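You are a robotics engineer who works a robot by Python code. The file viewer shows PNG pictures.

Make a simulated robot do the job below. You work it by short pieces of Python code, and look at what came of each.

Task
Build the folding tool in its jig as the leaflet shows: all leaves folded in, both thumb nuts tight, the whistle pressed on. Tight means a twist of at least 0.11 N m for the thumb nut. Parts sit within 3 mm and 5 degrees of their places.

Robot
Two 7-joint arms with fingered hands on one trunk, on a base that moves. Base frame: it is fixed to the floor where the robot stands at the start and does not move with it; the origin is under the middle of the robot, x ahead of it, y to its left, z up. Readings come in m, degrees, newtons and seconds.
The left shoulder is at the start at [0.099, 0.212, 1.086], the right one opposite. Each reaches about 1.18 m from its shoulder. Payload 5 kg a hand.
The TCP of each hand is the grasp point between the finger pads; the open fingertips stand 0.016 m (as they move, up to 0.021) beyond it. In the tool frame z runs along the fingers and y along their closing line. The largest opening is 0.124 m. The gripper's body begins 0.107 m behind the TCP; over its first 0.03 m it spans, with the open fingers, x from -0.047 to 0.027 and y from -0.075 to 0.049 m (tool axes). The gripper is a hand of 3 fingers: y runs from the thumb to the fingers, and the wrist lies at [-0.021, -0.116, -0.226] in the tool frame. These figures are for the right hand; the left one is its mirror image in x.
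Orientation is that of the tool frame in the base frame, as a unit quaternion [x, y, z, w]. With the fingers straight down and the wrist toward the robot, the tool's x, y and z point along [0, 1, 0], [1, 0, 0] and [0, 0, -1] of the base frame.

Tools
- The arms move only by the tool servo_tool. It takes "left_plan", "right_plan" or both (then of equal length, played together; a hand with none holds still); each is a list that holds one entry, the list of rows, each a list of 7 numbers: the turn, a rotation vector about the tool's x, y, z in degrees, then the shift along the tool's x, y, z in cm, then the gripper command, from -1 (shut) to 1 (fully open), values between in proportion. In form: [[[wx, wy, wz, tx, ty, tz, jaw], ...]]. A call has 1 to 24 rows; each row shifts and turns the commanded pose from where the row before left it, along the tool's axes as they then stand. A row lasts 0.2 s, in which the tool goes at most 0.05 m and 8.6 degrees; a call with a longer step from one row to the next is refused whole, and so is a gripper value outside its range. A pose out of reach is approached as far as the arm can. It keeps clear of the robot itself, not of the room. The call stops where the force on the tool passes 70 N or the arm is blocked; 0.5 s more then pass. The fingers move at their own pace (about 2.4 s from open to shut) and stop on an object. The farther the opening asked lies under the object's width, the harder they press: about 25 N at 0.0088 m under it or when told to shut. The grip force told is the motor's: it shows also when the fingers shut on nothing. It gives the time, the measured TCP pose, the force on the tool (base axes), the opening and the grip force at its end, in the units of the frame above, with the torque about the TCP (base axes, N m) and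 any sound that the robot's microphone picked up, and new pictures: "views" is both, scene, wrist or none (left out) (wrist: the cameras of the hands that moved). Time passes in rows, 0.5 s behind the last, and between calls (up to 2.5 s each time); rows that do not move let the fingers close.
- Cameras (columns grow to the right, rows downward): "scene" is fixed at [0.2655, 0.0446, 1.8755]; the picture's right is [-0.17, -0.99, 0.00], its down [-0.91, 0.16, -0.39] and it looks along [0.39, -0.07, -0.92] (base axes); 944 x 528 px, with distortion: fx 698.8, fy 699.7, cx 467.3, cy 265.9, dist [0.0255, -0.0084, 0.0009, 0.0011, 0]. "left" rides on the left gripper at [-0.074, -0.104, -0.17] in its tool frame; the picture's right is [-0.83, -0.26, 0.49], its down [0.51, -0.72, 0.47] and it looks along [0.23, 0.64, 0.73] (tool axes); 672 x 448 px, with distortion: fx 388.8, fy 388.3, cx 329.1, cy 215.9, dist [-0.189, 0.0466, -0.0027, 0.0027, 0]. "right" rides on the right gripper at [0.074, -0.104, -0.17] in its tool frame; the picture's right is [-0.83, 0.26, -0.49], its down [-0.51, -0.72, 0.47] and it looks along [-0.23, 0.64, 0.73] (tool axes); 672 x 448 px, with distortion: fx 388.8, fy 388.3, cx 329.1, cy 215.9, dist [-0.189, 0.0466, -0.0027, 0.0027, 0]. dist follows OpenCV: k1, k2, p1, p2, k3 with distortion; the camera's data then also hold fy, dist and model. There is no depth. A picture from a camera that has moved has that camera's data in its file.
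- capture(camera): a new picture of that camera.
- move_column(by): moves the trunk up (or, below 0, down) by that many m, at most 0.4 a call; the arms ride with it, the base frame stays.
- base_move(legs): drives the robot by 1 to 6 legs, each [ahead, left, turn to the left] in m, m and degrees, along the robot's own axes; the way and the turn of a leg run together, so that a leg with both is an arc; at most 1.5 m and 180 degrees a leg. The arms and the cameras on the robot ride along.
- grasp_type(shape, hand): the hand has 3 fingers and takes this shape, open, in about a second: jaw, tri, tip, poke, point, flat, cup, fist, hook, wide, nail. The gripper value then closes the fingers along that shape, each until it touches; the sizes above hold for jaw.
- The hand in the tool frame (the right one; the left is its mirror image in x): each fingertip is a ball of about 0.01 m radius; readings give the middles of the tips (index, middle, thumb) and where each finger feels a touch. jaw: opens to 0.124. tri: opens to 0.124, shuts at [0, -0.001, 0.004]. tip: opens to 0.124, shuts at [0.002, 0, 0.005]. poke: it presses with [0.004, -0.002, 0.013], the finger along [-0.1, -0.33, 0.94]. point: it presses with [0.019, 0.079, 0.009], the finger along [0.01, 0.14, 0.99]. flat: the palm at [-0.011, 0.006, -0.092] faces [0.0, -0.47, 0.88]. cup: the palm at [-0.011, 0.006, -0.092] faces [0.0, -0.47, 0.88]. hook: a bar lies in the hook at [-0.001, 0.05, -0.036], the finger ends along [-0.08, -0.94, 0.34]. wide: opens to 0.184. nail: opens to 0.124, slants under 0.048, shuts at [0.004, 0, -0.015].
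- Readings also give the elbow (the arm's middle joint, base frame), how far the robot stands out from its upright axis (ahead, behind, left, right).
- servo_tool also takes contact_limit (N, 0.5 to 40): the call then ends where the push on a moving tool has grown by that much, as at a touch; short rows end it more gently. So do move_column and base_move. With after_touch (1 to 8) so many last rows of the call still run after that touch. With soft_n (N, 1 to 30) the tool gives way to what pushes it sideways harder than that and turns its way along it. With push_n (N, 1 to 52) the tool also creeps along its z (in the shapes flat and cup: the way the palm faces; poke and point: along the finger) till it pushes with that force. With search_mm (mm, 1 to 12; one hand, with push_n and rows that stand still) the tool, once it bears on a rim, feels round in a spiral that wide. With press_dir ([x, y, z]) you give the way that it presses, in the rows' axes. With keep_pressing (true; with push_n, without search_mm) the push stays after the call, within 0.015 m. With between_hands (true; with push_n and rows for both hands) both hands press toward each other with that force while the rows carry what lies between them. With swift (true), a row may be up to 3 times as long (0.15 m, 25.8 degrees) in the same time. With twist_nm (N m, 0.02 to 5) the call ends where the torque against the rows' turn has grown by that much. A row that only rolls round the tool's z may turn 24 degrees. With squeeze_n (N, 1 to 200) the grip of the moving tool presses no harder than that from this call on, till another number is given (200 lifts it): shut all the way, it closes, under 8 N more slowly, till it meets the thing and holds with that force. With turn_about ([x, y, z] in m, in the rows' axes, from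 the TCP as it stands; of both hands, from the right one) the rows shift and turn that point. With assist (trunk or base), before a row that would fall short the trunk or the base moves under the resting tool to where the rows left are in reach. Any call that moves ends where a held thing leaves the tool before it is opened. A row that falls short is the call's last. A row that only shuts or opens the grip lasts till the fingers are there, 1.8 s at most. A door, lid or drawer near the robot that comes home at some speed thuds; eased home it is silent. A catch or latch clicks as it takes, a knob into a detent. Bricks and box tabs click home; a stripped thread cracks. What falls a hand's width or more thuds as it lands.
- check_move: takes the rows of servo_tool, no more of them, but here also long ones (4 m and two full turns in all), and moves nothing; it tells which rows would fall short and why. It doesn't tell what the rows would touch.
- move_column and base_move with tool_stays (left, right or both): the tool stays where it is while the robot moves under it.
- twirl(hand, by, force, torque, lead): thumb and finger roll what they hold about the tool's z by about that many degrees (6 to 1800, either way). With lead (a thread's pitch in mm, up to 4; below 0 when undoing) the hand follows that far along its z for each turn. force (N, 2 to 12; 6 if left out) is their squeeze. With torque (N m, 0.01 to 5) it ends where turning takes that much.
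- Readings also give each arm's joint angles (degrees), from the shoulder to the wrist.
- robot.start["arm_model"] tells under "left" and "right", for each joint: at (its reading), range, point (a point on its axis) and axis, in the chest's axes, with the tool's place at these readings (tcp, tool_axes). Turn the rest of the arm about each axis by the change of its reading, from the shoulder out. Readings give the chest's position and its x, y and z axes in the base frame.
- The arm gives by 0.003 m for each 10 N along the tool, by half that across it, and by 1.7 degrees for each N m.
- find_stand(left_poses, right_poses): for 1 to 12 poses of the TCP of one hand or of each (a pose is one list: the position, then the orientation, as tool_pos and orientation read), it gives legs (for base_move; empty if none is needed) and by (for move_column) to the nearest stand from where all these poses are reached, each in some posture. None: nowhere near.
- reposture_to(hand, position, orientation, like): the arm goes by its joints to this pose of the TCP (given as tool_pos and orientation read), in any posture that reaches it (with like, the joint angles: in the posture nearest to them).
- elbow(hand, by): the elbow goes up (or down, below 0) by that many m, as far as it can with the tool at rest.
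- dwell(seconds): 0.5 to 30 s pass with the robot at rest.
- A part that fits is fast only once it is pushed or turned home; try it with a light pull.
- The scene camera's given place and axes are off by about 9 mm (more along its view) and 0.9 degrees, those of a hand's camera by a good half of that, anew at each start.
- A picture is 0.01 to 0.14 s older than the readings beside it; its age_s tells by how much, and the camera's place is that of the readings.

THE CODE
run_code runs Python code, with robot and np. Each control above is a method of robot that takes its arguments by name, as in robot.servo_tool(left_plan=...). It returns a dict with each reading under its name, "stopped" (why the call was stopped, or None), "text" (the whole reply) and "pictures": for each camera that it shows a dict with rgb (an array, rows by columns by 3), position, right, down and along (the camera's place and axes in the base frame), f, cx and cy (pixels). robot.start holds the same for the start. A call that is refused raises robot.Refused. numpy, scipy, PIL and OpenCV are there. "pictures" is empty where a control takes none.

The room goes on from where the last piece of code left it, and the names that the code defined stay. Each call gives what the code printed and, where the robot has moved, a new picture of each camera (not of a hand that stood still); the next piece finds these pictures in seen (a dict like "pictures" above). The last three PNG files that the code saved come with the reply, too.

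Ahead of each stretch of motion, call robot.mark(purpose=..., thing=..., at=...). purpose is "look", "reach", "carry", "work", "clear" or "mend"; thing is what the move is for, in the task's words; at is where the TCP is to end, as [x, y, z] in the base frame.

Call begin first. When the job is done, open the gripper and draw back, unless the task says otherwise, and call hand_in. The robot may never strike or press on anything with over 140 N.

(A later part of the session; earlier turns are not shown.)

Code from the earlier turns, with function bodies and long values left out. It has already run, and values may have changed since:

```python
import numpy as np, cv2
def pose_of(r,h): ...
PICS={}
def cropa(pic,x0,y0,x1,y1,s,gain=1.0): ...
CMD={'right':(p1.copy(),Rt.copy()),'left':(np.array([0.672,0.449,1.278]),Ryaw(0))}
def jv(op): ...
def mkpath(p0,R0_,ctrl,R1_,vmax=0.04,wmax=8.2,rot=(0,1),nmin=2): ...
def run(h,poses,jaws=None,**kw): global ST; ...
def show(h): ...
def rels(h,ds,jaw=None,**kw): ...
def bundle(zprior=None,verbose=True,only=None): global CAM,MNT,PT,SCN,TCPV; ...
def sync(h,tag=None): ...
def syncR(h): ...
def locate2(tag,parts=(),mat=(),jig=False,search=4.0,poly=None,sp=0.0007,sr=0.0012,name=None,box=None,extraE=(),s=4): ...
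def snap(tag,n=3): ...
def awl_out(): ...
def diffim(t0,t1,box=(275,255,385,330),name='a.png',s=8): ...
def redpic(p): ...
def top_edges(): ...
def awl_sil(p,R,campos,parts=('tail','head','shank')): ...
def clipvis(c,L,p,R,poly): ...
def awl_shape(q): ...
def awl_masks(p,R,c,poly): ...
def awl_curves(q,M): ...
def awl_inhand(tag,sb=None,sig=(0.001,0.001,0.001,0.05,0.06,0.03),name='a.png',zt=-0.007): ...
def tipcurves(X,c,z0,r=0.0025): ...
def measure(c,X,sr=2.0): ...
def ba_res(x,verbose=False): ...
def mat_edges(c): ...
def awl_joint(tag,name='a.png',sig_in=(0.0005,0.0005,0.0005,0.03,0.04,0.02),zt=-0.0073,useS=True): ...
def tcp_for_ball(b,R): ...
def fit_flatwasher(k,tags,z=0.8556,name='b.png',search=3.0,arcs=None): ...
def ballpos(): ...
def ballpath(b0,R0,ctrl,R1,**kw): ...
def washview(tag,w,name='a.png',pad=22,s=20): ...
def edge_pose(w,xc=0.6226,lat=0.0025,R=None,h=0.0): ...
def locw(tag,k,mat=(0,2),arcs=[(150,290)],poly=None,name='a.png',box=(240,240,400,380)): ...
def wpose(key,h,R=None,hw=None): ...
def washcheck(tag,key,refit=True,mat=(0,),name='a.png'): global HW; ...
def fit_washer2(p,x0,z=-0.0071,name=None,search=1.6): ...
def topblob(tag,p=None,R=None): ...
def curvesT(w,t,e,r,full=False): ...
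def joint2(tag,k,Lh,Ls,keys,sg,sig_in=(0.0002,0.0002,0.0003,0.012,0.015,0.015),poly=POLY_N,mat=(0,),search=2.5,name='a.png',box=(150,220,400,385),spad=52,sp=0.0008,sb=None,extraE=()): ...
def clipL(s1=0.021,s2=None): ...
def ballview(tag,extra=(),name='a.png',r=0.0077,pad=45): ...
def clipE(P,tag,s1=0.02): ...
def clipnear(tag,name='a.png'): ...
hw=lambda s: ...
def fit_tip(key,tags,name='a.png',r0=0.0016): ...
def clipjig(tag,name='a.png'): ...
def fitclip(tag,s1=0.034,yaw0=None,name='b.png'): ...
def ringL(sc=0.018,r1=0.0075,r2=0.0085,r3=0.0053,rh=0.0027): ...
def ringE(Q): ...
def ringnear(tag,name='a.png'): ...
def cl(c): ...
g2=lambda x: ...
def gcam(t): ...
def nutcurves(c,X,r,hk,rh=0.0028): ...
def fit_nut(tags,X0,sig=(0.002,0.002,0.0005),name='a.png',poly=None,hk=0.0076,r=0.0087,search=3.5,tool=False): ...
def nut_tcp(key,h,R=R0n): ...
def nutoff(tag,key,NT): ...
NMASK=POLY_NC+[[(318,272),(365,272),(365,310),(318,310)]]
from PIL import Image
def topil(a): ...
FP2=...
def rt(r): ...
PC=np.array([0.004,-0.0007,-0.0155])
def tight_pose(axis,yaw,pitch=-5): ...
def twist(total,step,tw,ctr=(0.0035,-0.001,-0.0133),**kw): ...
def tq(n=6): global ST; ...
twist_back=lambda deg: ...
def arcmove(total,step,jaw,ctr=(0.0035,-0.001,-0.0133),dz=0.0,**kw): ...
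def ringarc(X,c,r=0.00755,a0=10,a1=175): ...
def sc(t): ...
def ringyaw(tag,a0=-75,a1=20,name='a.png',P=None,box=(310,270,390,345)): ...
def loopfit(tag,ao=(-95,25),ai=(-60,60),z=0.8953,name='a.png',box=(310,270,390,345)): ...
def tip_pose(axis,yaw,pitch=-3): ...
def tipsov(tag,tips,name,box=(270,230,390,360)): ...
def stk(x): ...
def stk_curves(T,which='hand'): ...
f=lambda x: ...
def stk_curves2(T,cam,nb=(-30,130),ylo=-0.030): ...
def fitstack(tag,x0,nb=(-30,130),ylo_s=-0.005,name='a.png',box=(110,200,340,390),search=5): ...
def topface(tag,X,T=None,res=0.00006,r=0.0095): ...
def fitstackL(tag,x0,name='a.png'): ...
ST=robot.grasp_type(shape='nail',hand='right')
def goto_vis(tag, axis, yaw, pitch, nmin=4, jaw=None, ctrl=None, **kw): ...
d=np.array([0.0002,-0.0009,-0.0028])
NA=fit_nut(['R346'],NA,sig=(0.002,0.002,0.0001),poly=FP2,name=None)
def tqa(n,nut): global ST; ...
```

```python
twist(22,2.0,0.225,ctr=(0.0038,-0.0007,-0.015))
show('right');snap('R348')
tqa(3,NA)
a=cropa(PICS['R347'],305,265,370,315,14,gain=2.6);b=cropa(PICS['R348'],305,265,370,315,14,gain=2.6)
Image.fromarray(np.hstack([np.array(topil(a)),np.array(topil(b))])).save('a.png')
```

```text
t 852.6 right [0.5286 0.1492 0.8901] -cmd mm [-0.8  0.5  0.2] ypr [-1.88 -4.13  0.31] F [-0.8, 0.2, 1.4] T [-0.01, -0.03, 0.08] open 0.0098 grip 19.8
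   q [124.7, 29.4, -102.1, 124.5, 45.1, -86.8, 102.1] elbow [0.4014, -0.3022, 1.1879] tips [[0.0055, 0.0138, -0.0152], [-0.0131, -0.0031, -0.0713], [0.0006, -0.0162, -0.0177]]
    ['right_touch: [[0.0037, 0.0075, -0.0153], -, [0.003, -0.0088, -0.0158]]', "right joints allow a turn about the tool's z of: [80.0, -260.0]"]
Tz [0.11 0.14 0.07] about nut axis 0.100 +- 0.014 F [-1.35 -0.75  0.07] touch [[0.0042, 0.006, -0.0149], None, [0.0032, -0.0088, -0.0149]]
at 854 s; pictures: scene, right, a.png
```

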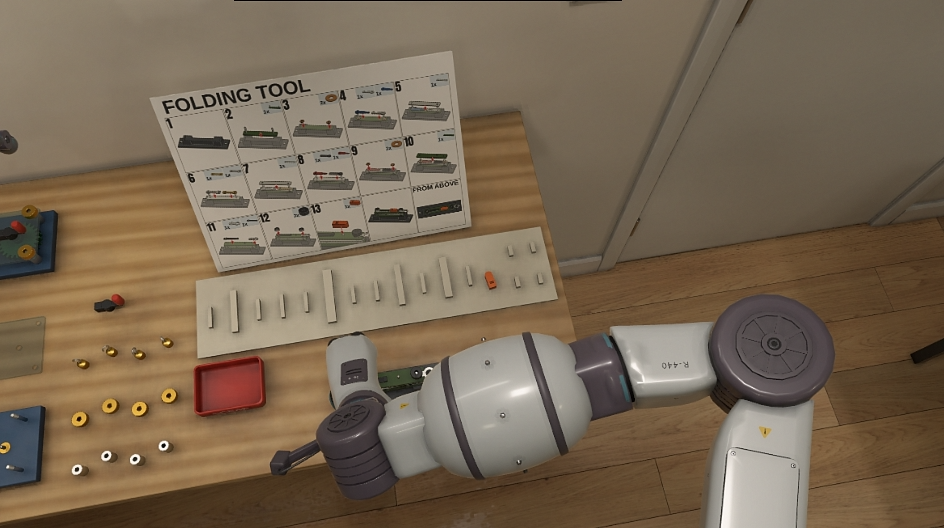

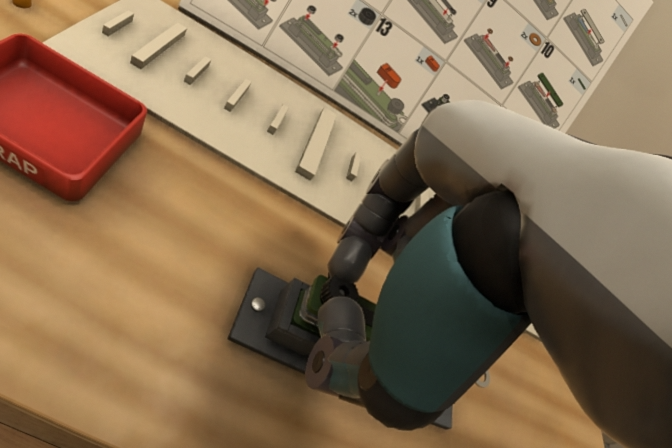

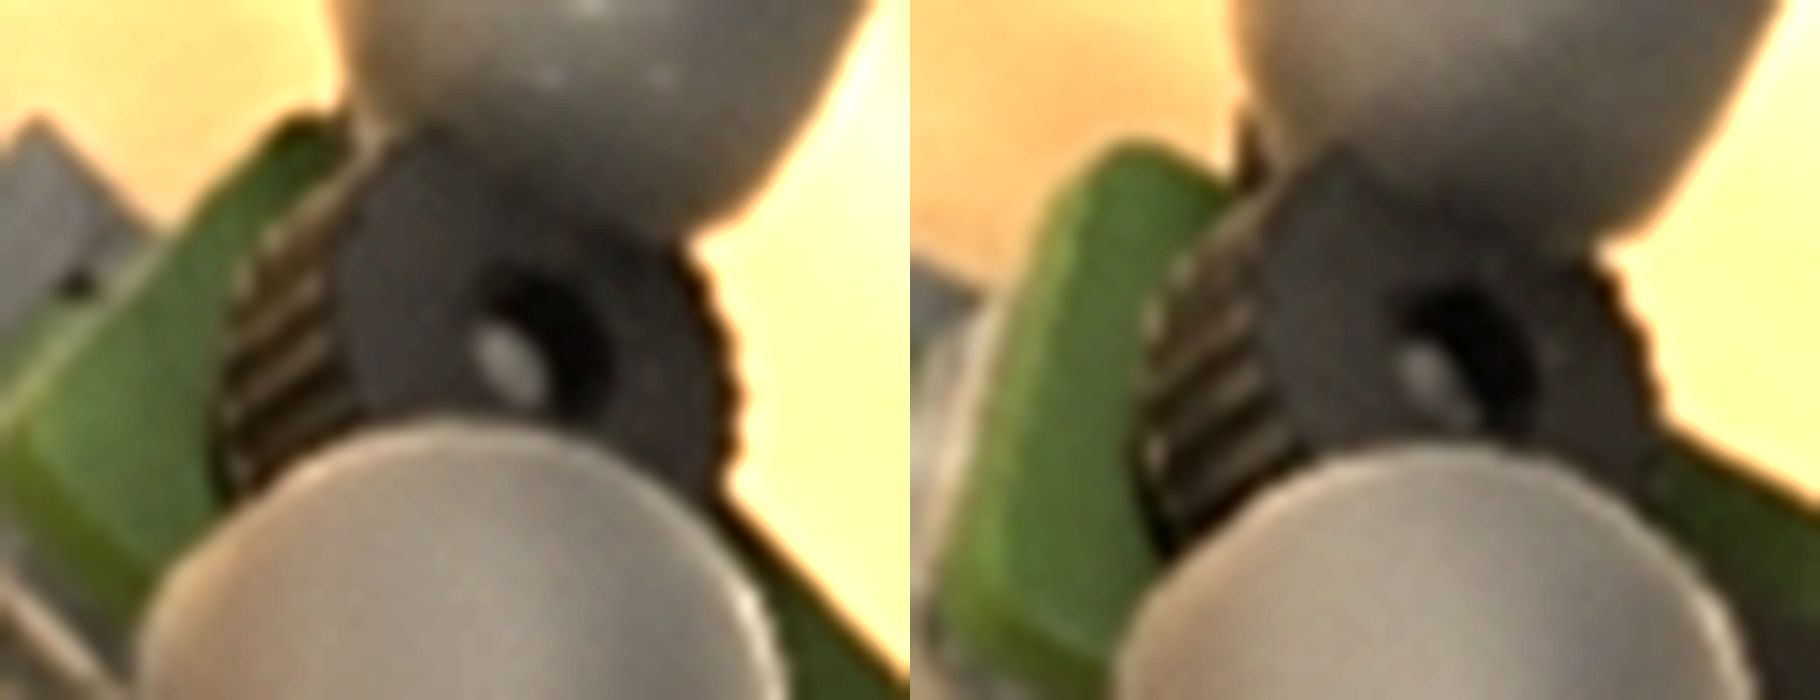

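```python
twist(22,2.0,0.07,ctr=(0.0038,-0.0007,-0.015))
show('right');snap('R349')
tqa(4,NA)
a=cropa(PICS['R348'],305,265,370,315,14,gain=2.6);b=cropa(PICS['R349'],305,265,370,315,14,gain=2.6)
Image.fromarray(np.hstack([np.array(topil(a)),np.array(topil(b))])).save('a.png')
```

```text
!! stopped in row 9 (right hand): the torque grew by the amount asked; the commanded pose is now the measured one []
t 856.9 right [0.5284 0.1488 0.8907] -cmd mm [0.6 0.4 0.8] ypr [-18.51  -4.16   0.68] F [-1.0, 0.0, 0.4] T [0.02, -0.02, 0.21] open 0.0098 grip 20.0
   q [122.5, 25.0, -99.6, 122.1, 48.4, -99.7, 115.5] elbow [0.4154, -0.2703, 1.1722] tips [[0.0055, 0.0138, -0.0152], [-0.0131, -0.0031, -0.0713], [0.003, -0.017, -0.0173]]
    ['right_touch: [[0.0041, 0.0075, -0.0139], -, [0.0044, -0.009, -0.0165]]', "right joints allow a turn about the tool's z of: [60.0, -270.0]", 'stopped in row 9 (right hand): the torque grew by the amount asked; the commanded pose is now the measured one']
Tz [0.18 0.2  0.13 0.16] about nut axis 0.166 +- 0.013 F [-0.43 -0.19 -0.04] touch [[0.0044, 0.0069, -0.0149], None, [0.0058, -0.0094, -0.0162]]
at 859 s; pictures: scene, right, a.png
```

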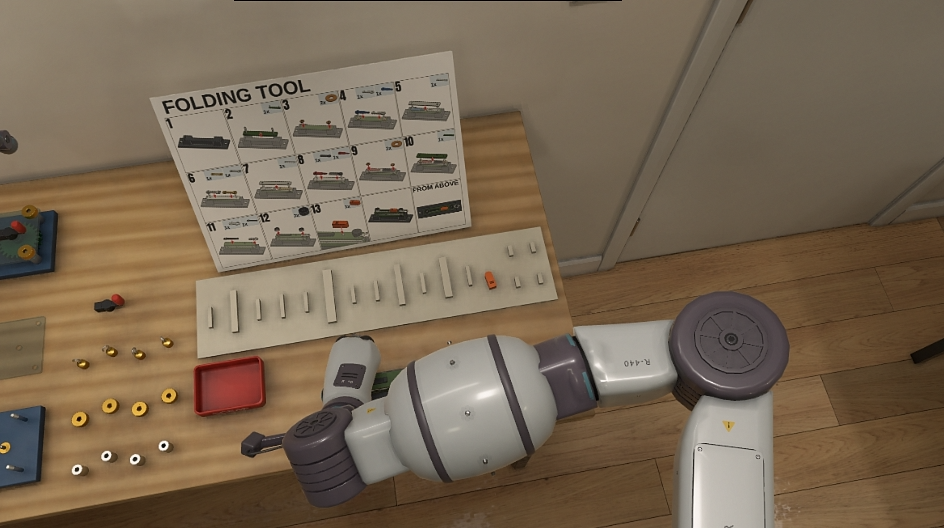

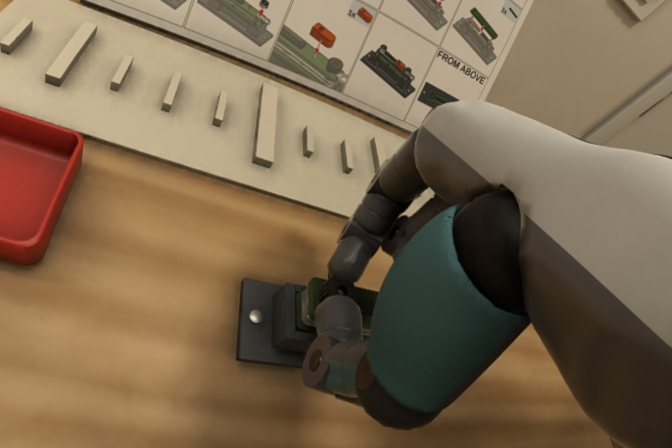

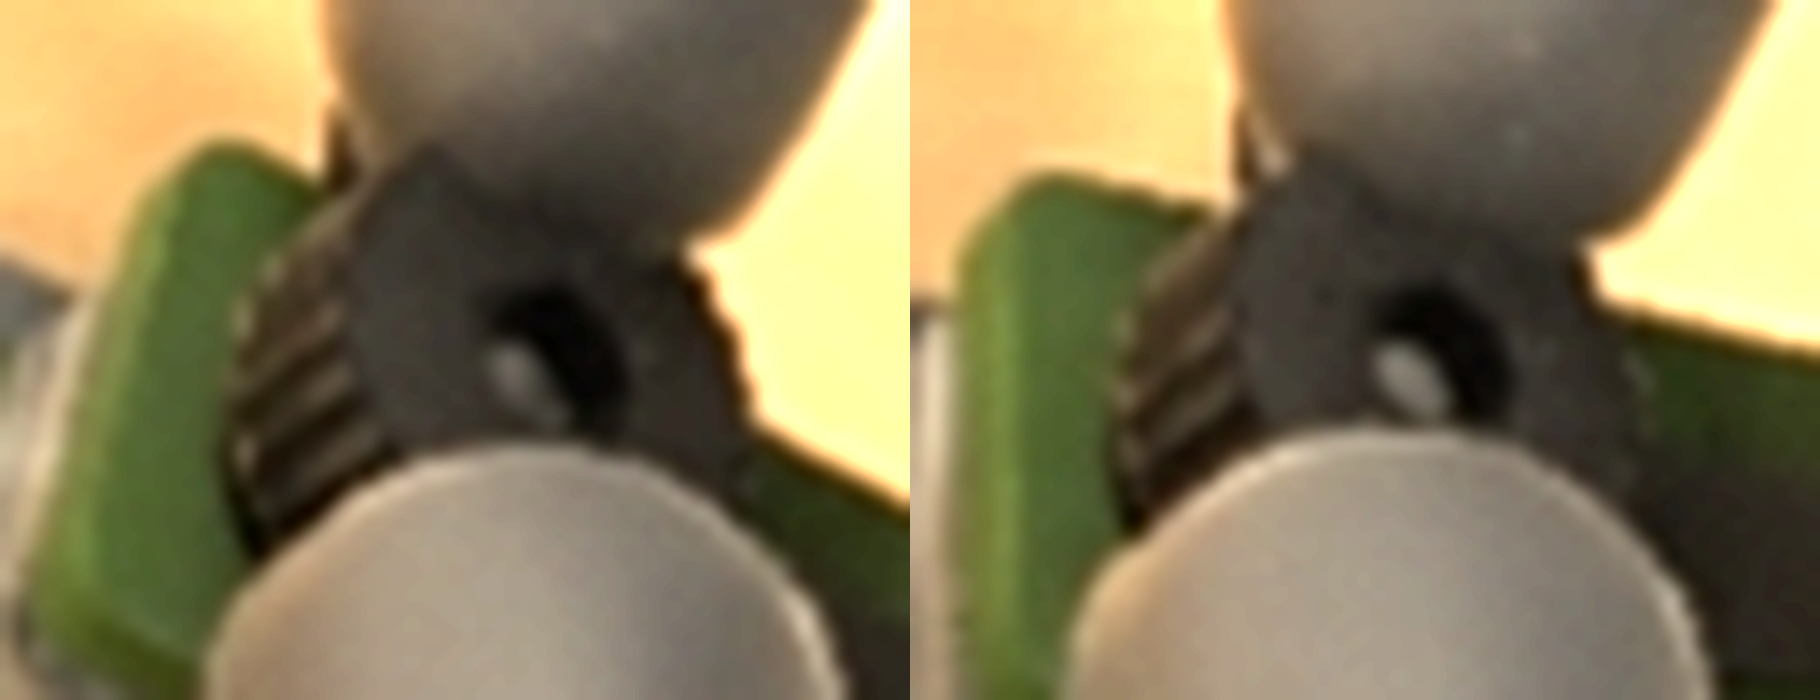

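```python
sync('right');syncR('right')
robot.mark(purpose='clear',thing='thumb nut',at=[0.5284,0.1488,0.91])
rels('right',[[0,0,0]]*2,jaw=jv(0.023))
show('right');snap('R350')
locate2('R350',mat=(0,),jig=True,poly=NMASK,name=None)
print(fit_nut(['R350'],NA,sig=(0.002,0.002,0.0001),poly=FP2,name=None))
topil(cropa(PICS['R350'],230,240,410,380,7,gain=1.6)).save('a.png')
```

```text
t 860.9 right [0.5285 0.1489 0.8907] -cmd mm [0.1 0.2 0. ] ypr [-18.76  -4.19   0.53] F [0.4, -1.0, -0.7] T [-0.01, -0.03, -0.04] open 0.0244 grip 0.0
   q [122.5, 24.9, -99.6, 122.0, 48.5, -99.9, 115.7] elbow [0.4165, -0.2676, 1.1711] tips [[0.0037, 0.0217, -0.014], [-0.0128, -0.0042, -0.0578], [0.0019, -0.0229, -0.0163]]
    ['left_mean force: [-0.02, -0.01, 0.13]', 'right_mean force: [-0.45, -0.27, -0.05]', "right joints allow a turn about the tool's z of: [60.0, -270.0]"]
edge rms px 0.14 med 0.11 n 127 used 125
R350 tcp [0.528  0.1484 0.8895] d [-0.48 -0.53 -1.17 -0.    0.03  0.  ]
edge rms px 0.22 med 0.15 n 46 used 44
[0.5267 0.1529 0.9048]
at 861 s; pictures: scene, right, a.png
```

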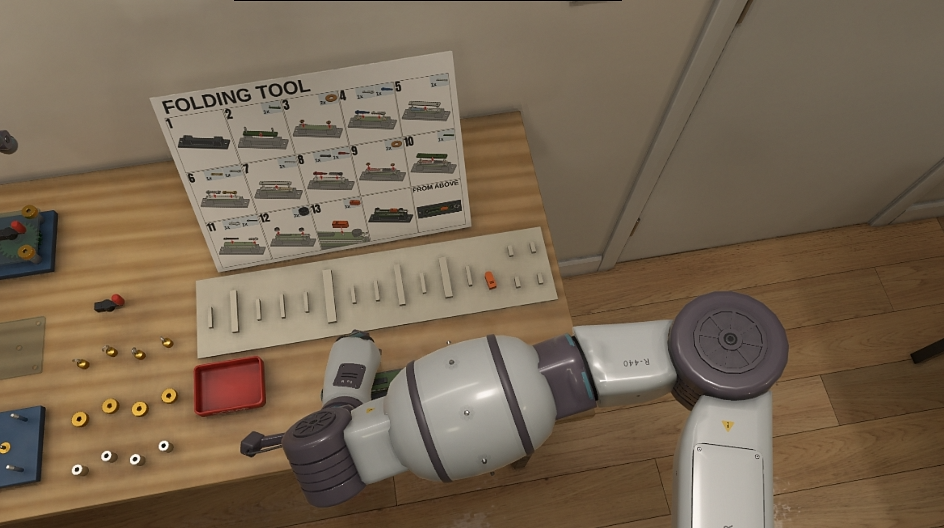

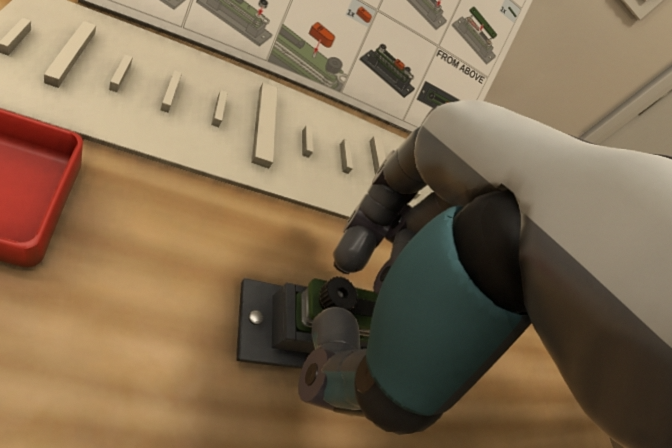

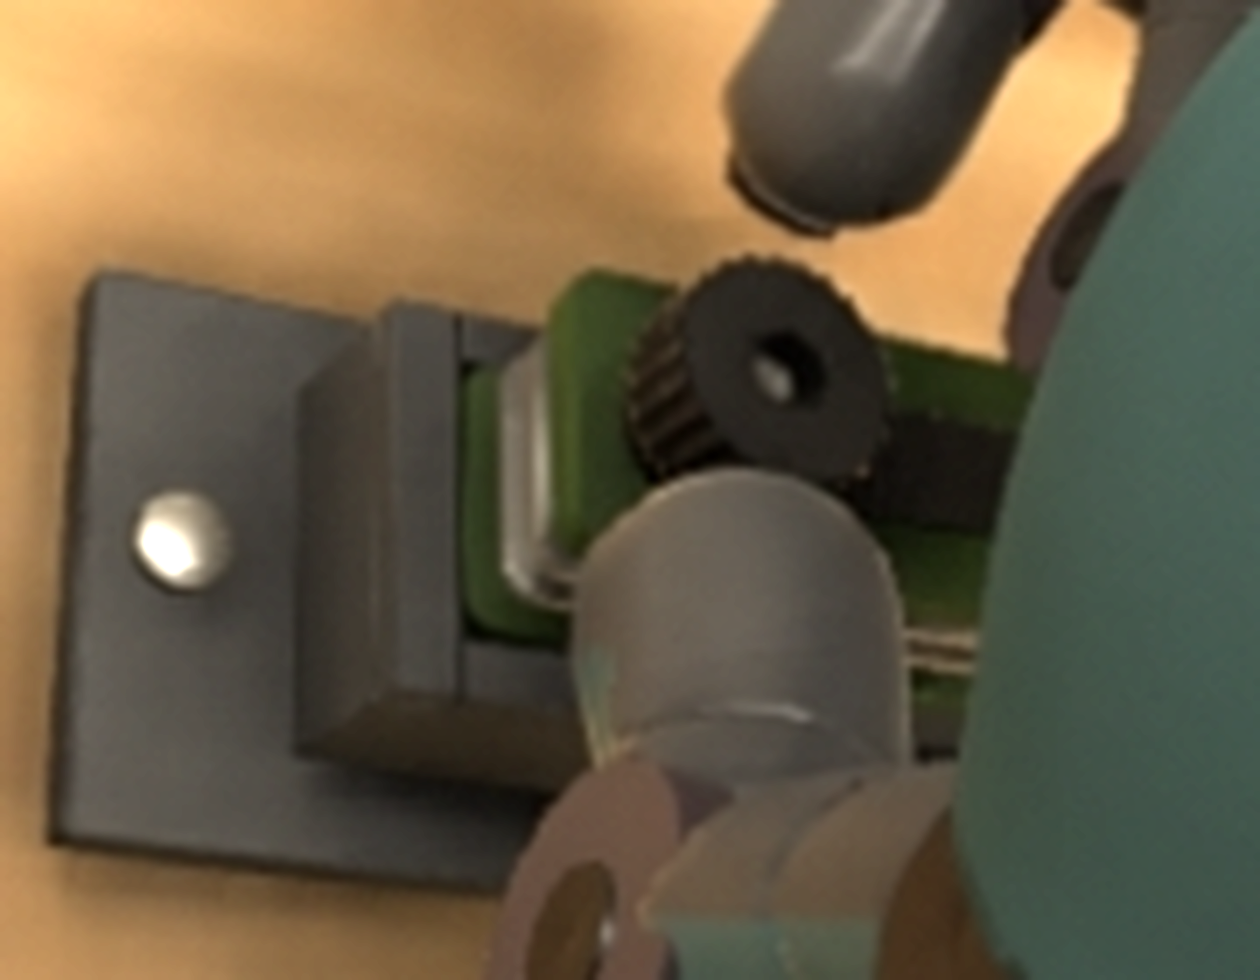

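```python
NB=np.array([0.5258,0.0627,0.9048])
p,R=tight_pose(NB+[0,0,0.005],20,-4);tp,tR=TCPV['R350'];p0=CMD['right'][0];pe=p0+(p-tp)
robot.mark(purpose='reach',thing='thumb nut',at=list(map(float,pe-[0,0,0.0045])))
ps=mkpath(p0,CMD['right'][1],[p0+[0,0,0.035],p0+[0,-0.005,0.035],pe+[0,0.004,0.030],pe+[0,0,0.028],pe],R,0.018,8,(0.15,0.85))
print(np.array([p for p,_ in ps]))
run('right',ps,jv(0.023))
show('right');snap('R351')
locate2('R351',mat=(0,),jig=True,poly=NMASK,name=None)
NB=fit_nut(['R351'],NB,sig=(0.002,0.002,0.0001),poly=FP2,name=None);print('nut',NB)
print('pinch centre visual',TCPV['R351'][0]+TCPV['R351'][1]@PC)
topil(cropa(PICS['R351'],150,150,420,380,5,gain=1.6)).save('a.png')
```

```text
[[0.5284 0.1487 0.8907]
 [0.5284 0.1487 0.893 ]
 [0.5284 0.1484 0.8999]
 [0.5284 0.1454 0.9108]
 [0.5285 0.1326 0.9199]
 [0.5287 0.1152 0.9229]
 [0.5289 0.0975 0.9231]
 [0.529  0.08   0.921 ]
 [0.5292 0.0654 0.9148]
 [0.5292 0.0604 0.9047]
 [0.5292 0.0599 0.8979]
 [0.5292 0.0599 0.8956]]
t 863.4 right [0.5272 0.0594 0.8937] -cmd mm [-2.  -0.5 -1.9] ypr [20.2  -3.72  0.08] F [0.2, 0.5, 0.4] T [0.01, -0.01, -0.03] open 0.0231 grip 0.1
   q [125.5, 47.7, -102.8, 129.4, 45.9, -64.6, 74.0] elbow [0.3146, -0.4285, 1.1854] tips [[0.0051, 0.0215, -0.0142], [-0.0132, -0.0042, -0.0563], [0.0022, -0.0219, -0.0155]]
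    ["right joints allow a turn about the tool's z of: [100.0, -230.0]"]
edge rms px 0.15 med 0.08 n 155 used 153
R351 tcp [0.5282 0.0593 0.8932] d [ 1.03 -0.08 -0.46  0.04 -0.   -0.07]
edge rms px 0.16 med 0.13 n 48 used 45
nut [0.5263 0.0626 0.9048]
pinch centre visual [0.5253 0.0625 0.9087]
at 863 s; pictures: scene, right, a.png
```

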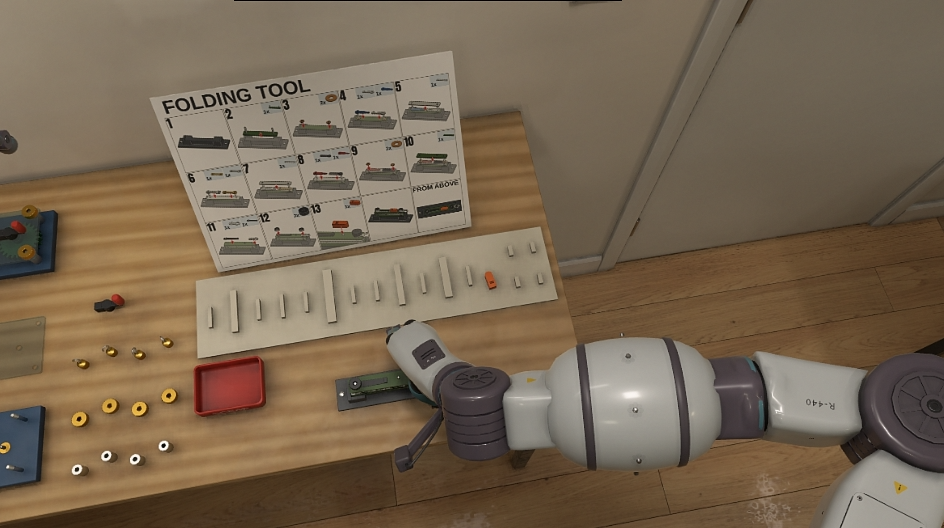

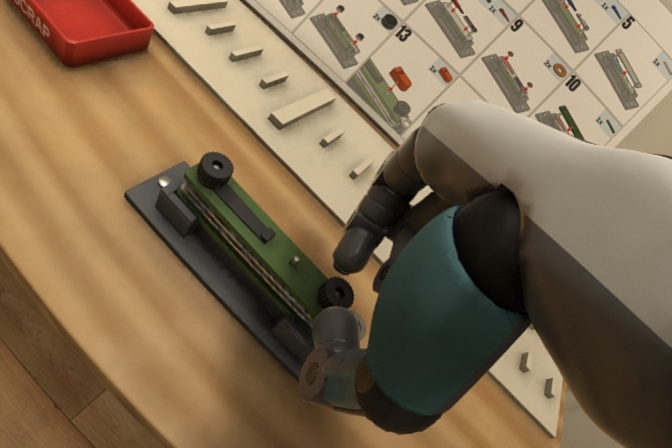

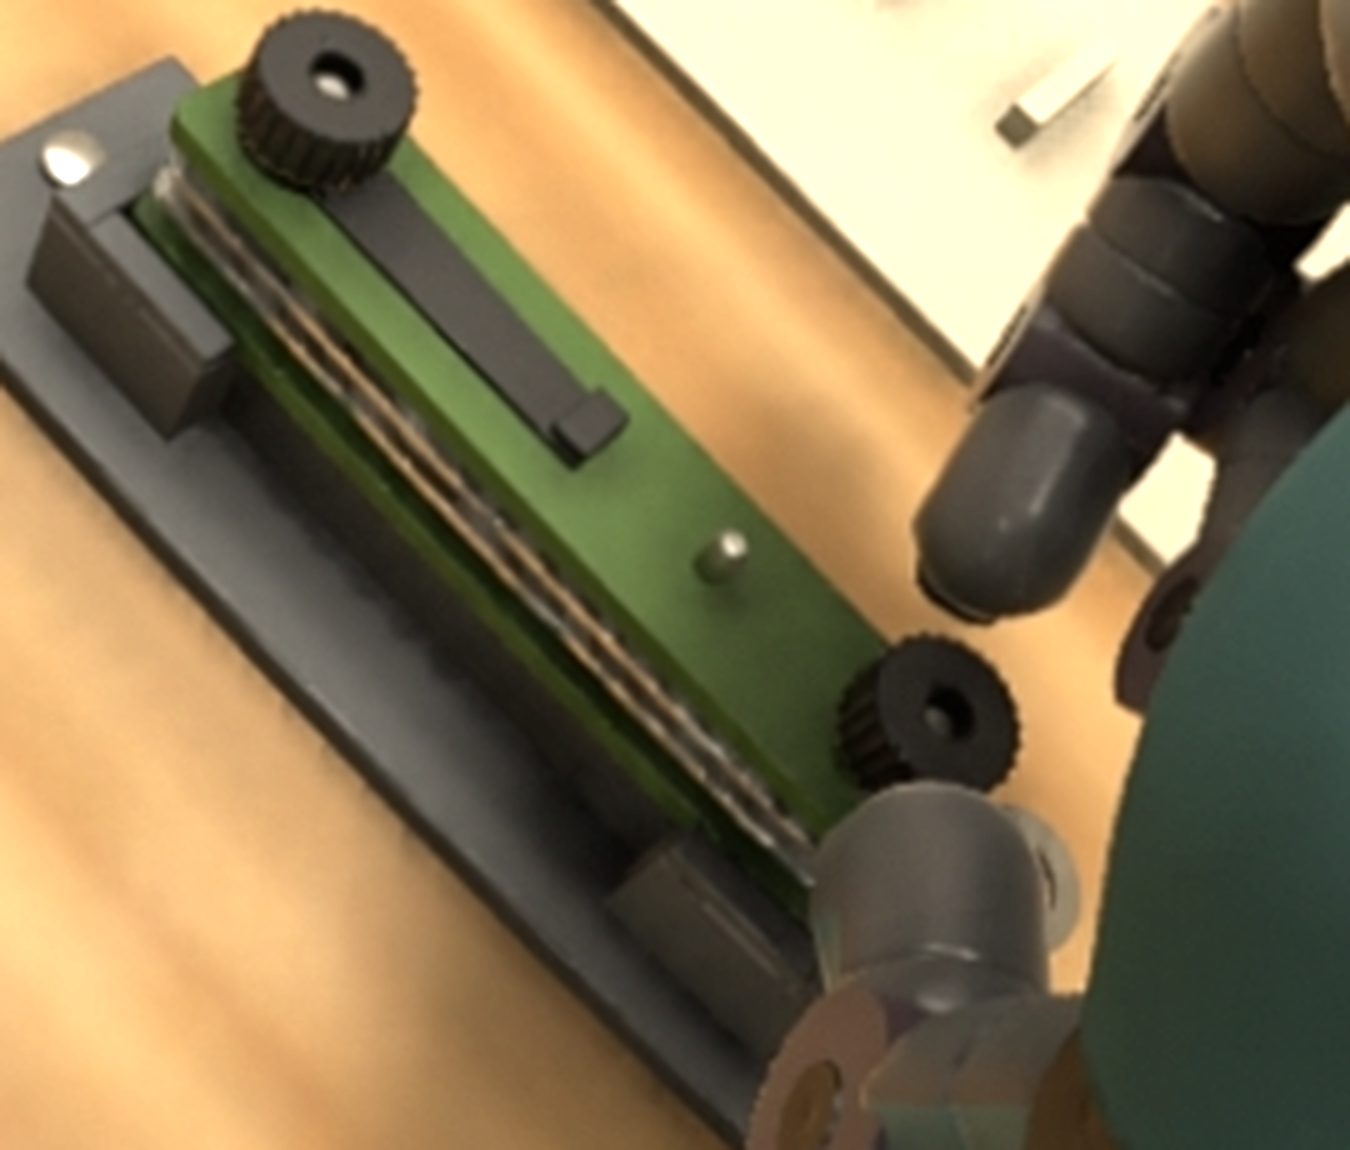

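```python
d=np.array([0.0007,0.0,-0.0034])
rels('right',[d*0.3,d*0.6,d*0.85,d],jaw=jv(0.019),contact_limit=1.5)
show('right');snap('R352')
locate2('R352',mat=(0,),jig=True,poly=NMASK,name=None)
NB=fit_nut(['R352'],NB,sig=(0.002,0.002,0.0001),poly=FP2,name=None);print('nut',NB)
print('pinch centre visual',TCPV['R352'][0]+TCPV['R352'][1]@PC)
diffim('R346','R352',box=(285,255,395,340))
```

```text
t 864.5 right [0.5291 0.0602 0.8916] -cmd mm [-0.8  0.3 -0.6] ypr [20.14 -3.79 -0.01] F [0.4, -0.5, 0.2] T [0.02, 0.02, 0.02] open 0.0191 grip 0.0
   q [125.3, 47.7, -102.7, 129.2, 45.8, -64.5, 74.0] elbow [0.3158, -0.4309, 1.1848] tips [[0.005, 0.0202, -0.0137], [-0.0118, -0.0043, -0.0562], [0.0025, -0.0195, -0.0159]]
    ["right joints allow a turn about the tool's z of: [100.0, -230.0]"]
edge rms px 0.13 med 0.07 n 154 used 151
R352 tcp [0.5297 0.0596 0.8915] d [ 0.55 -0.56 -0.1   0.07 -0.01 -0.09]
edge rms px 0.17 med 0.08 n 47 used 43
nut [0.5262 0.0628 0.9048]
pinch centre visual [0.5267 0.0628 0.9069]
at 865 s; pictures: scene, right, a.png
```

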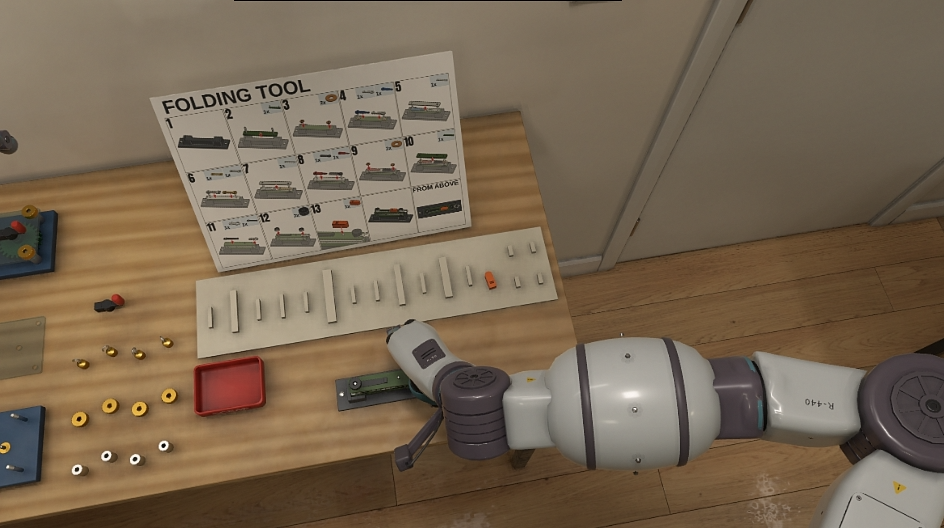

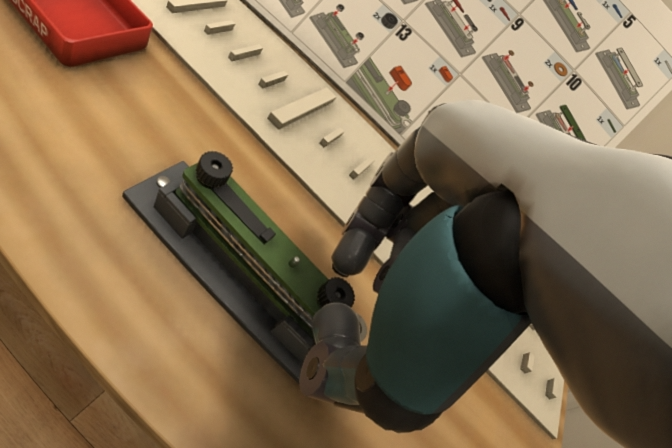

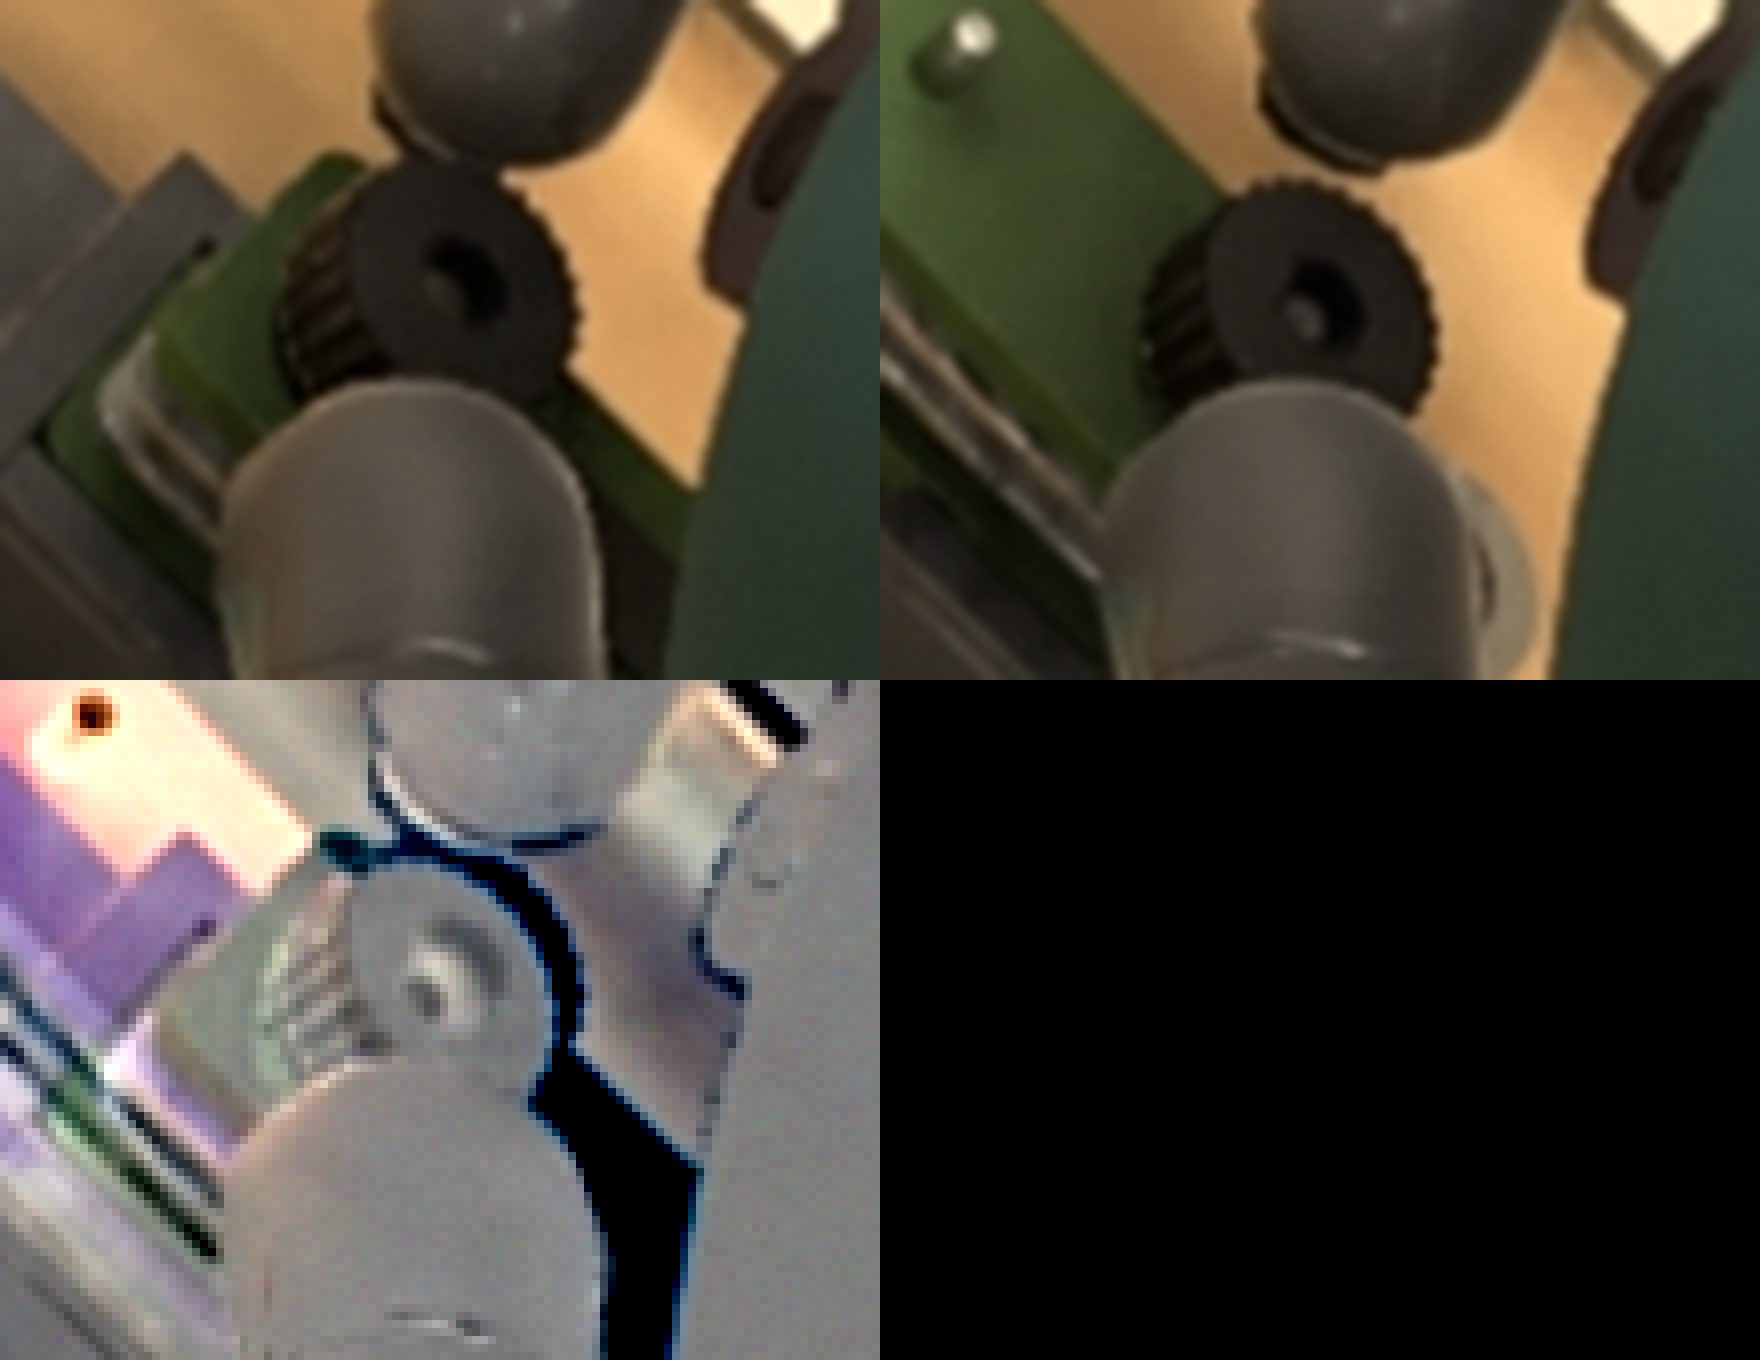

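```python
d=np.array([-0.0005,0.0,-0.0017])
rels('right',[d*0.5,d],jaw=jv(0.019),contact_limit=1.5)
show('right');snap('R353')
locate2('R353',mat=(0,),jig=True,poly=NMASK,name=None)
NB=fit_nut(['R353'],NB,sig=(0.002,0.002,0.0001),poly=FP2,name=None);print('nut',NB)
print('pinch centre visual',TCPV['R353'][0]+TCPV['R353'][1]@PC)
diffim('R346','R353',box=(285,255,395,340))
```

```text
t 866.3 right [0.5297 0.0597 0.8912] -cmd mm [ 0.3 -0.2  0.7] ypr [20.14 -3.79 -0.01] F [-0.1, -0.5, -1.1] T [-0.01, 0.04, -0.01] open 0.0191 grip 0.0
   q [125.2, 47.7, -102.8, 129.1, 45.6, -64.5, 74.0] elbow [0.3143, -0.4318, 1.1832] tips [[0.005, 0.0202, -0.0137], [-0.0118, -0.0043, -0.0562], [0.0025, -0.0195, -0.0159]]
    ["right joints allow a turn about the tool's z of: [100.0, -230.0]"]
edge rms px 0.13 med 0.08 n 155 used 153
R353 tcp [0.5296 0.0595 0.8907] d [-0.12 -0.16 -0.54  0.06  0.01 -0.09]
edge rms px 0.21 med 0.11 n 49 used 44
nut [0.5263 0.0627 0.9048]
pinch centre visual [0.5266 0.0627 0.9061]
at 866 s; pictures: scene, a.png
```

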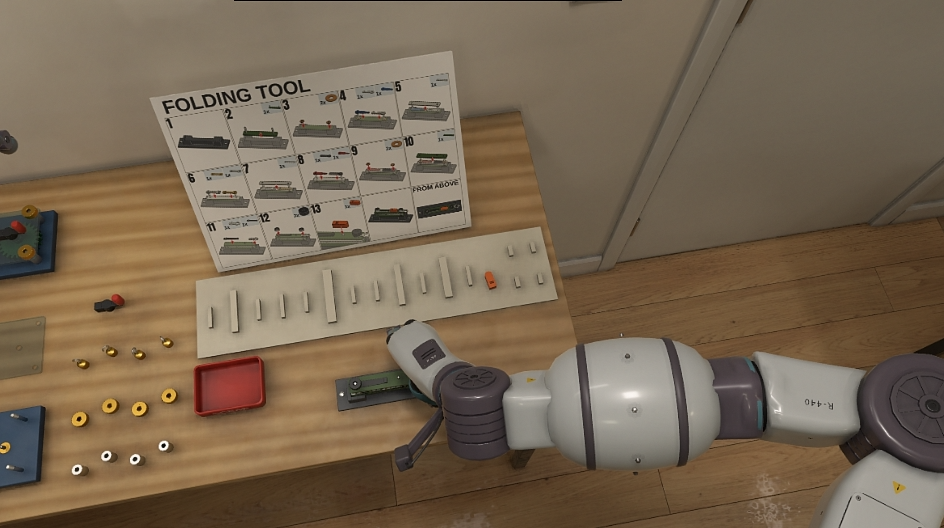

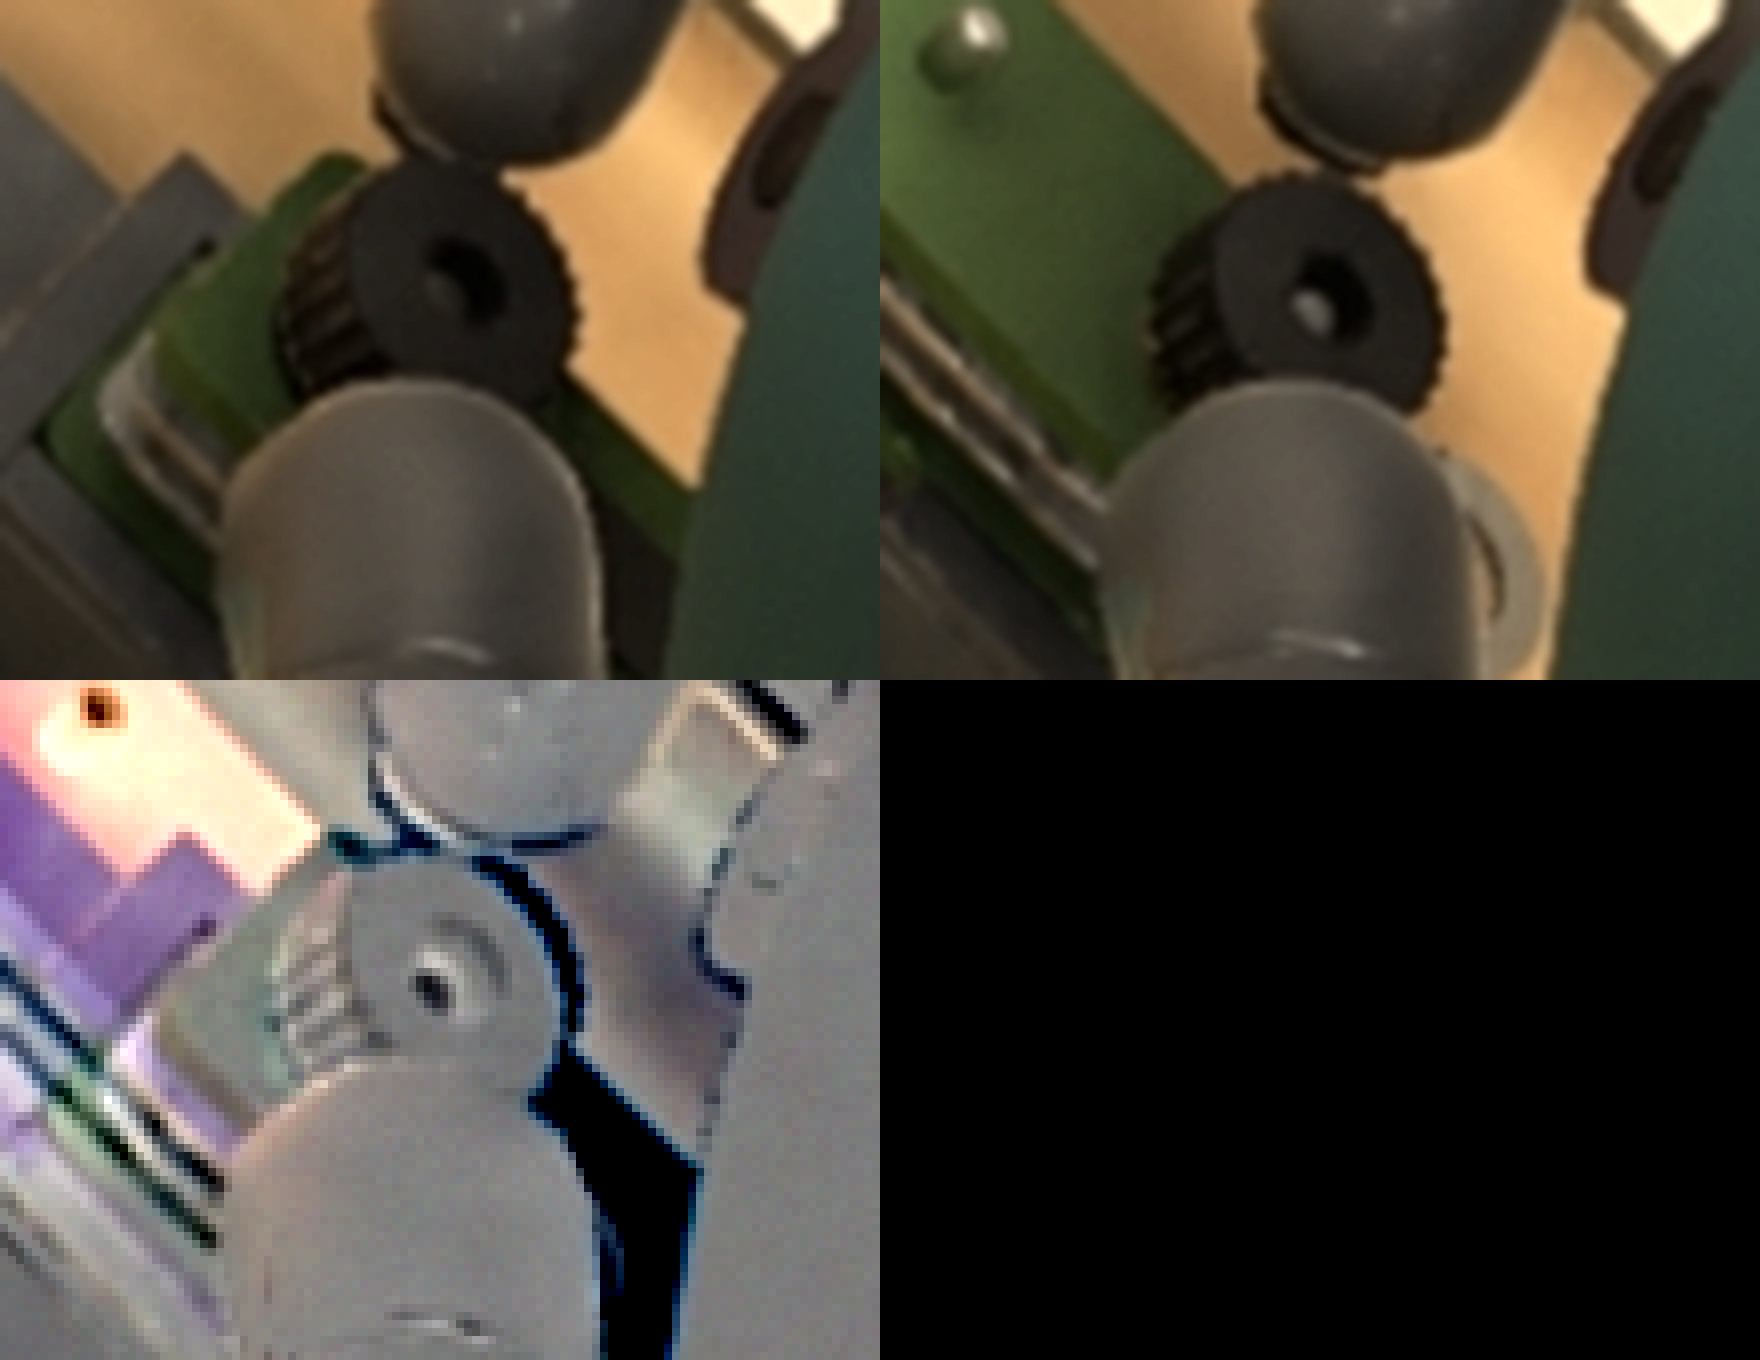

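```python
robot.mark(purpose='work',thing='thumb nut',at=[0.528,0.058,0.890])
d=np.array([-0.0003,0.0,-0.0011])
rels('right',[d*0.6,d,d,d,d,d],jaw=[jv(0.019)]*3+[-1]*3,squeeze_n=20)
show('right');snap('R354')
locate2('R354',mat=(0,),jig=True,poly=NMASK,name=None)
print('pinch centre visual',TCPV['R354'][0]+TCPV['R354'][1]@PC)
diffim('R347','R354',box=(285,255,395,340))
```

```text
t 868.2 right [0.5291 0.0596 0.8897] -cmd mm [-0.  -0.3  0.3] ypr [20.14 -3.76 -0.17] F [0.6, -1.6, 2.3] T [-0.01, 0.03, 0.01] open 0.0044 grip 20.1
   q [125.0, 47.7, -102.8, 129.1, 45.5, -64.6, 74.0] elbow [0.3152, -0.4319, 1.1818] tips [[0.0068, 0.0104, -0.0139], [-0.012, -0.0048, -0.0608], [0.0026, -0.0138, -0.017]]
    ['left_mean force: [0.05, -0.16, 0.03]', 'right_mean force: [0.19, 0.94, 2.35]', 'right_touch: [[0.0036, 0.0051, -0.0099], -, [0.0027, -0.0078, -0.0097]]', "right joints allow a turn about the tool's z of: [100.0, -230.0]"]
edge rms px 0.14 med 0.08 n 154 used 154
R354 tcp [0.5291 0.0588 0.8892] d [ 0.05 -0.76 -0.53  0.12  0.02 -0.15]
pinch centre visual [0.5262 0.062  0.9046]
at 868 s; pictures: scene, right, a.png
```

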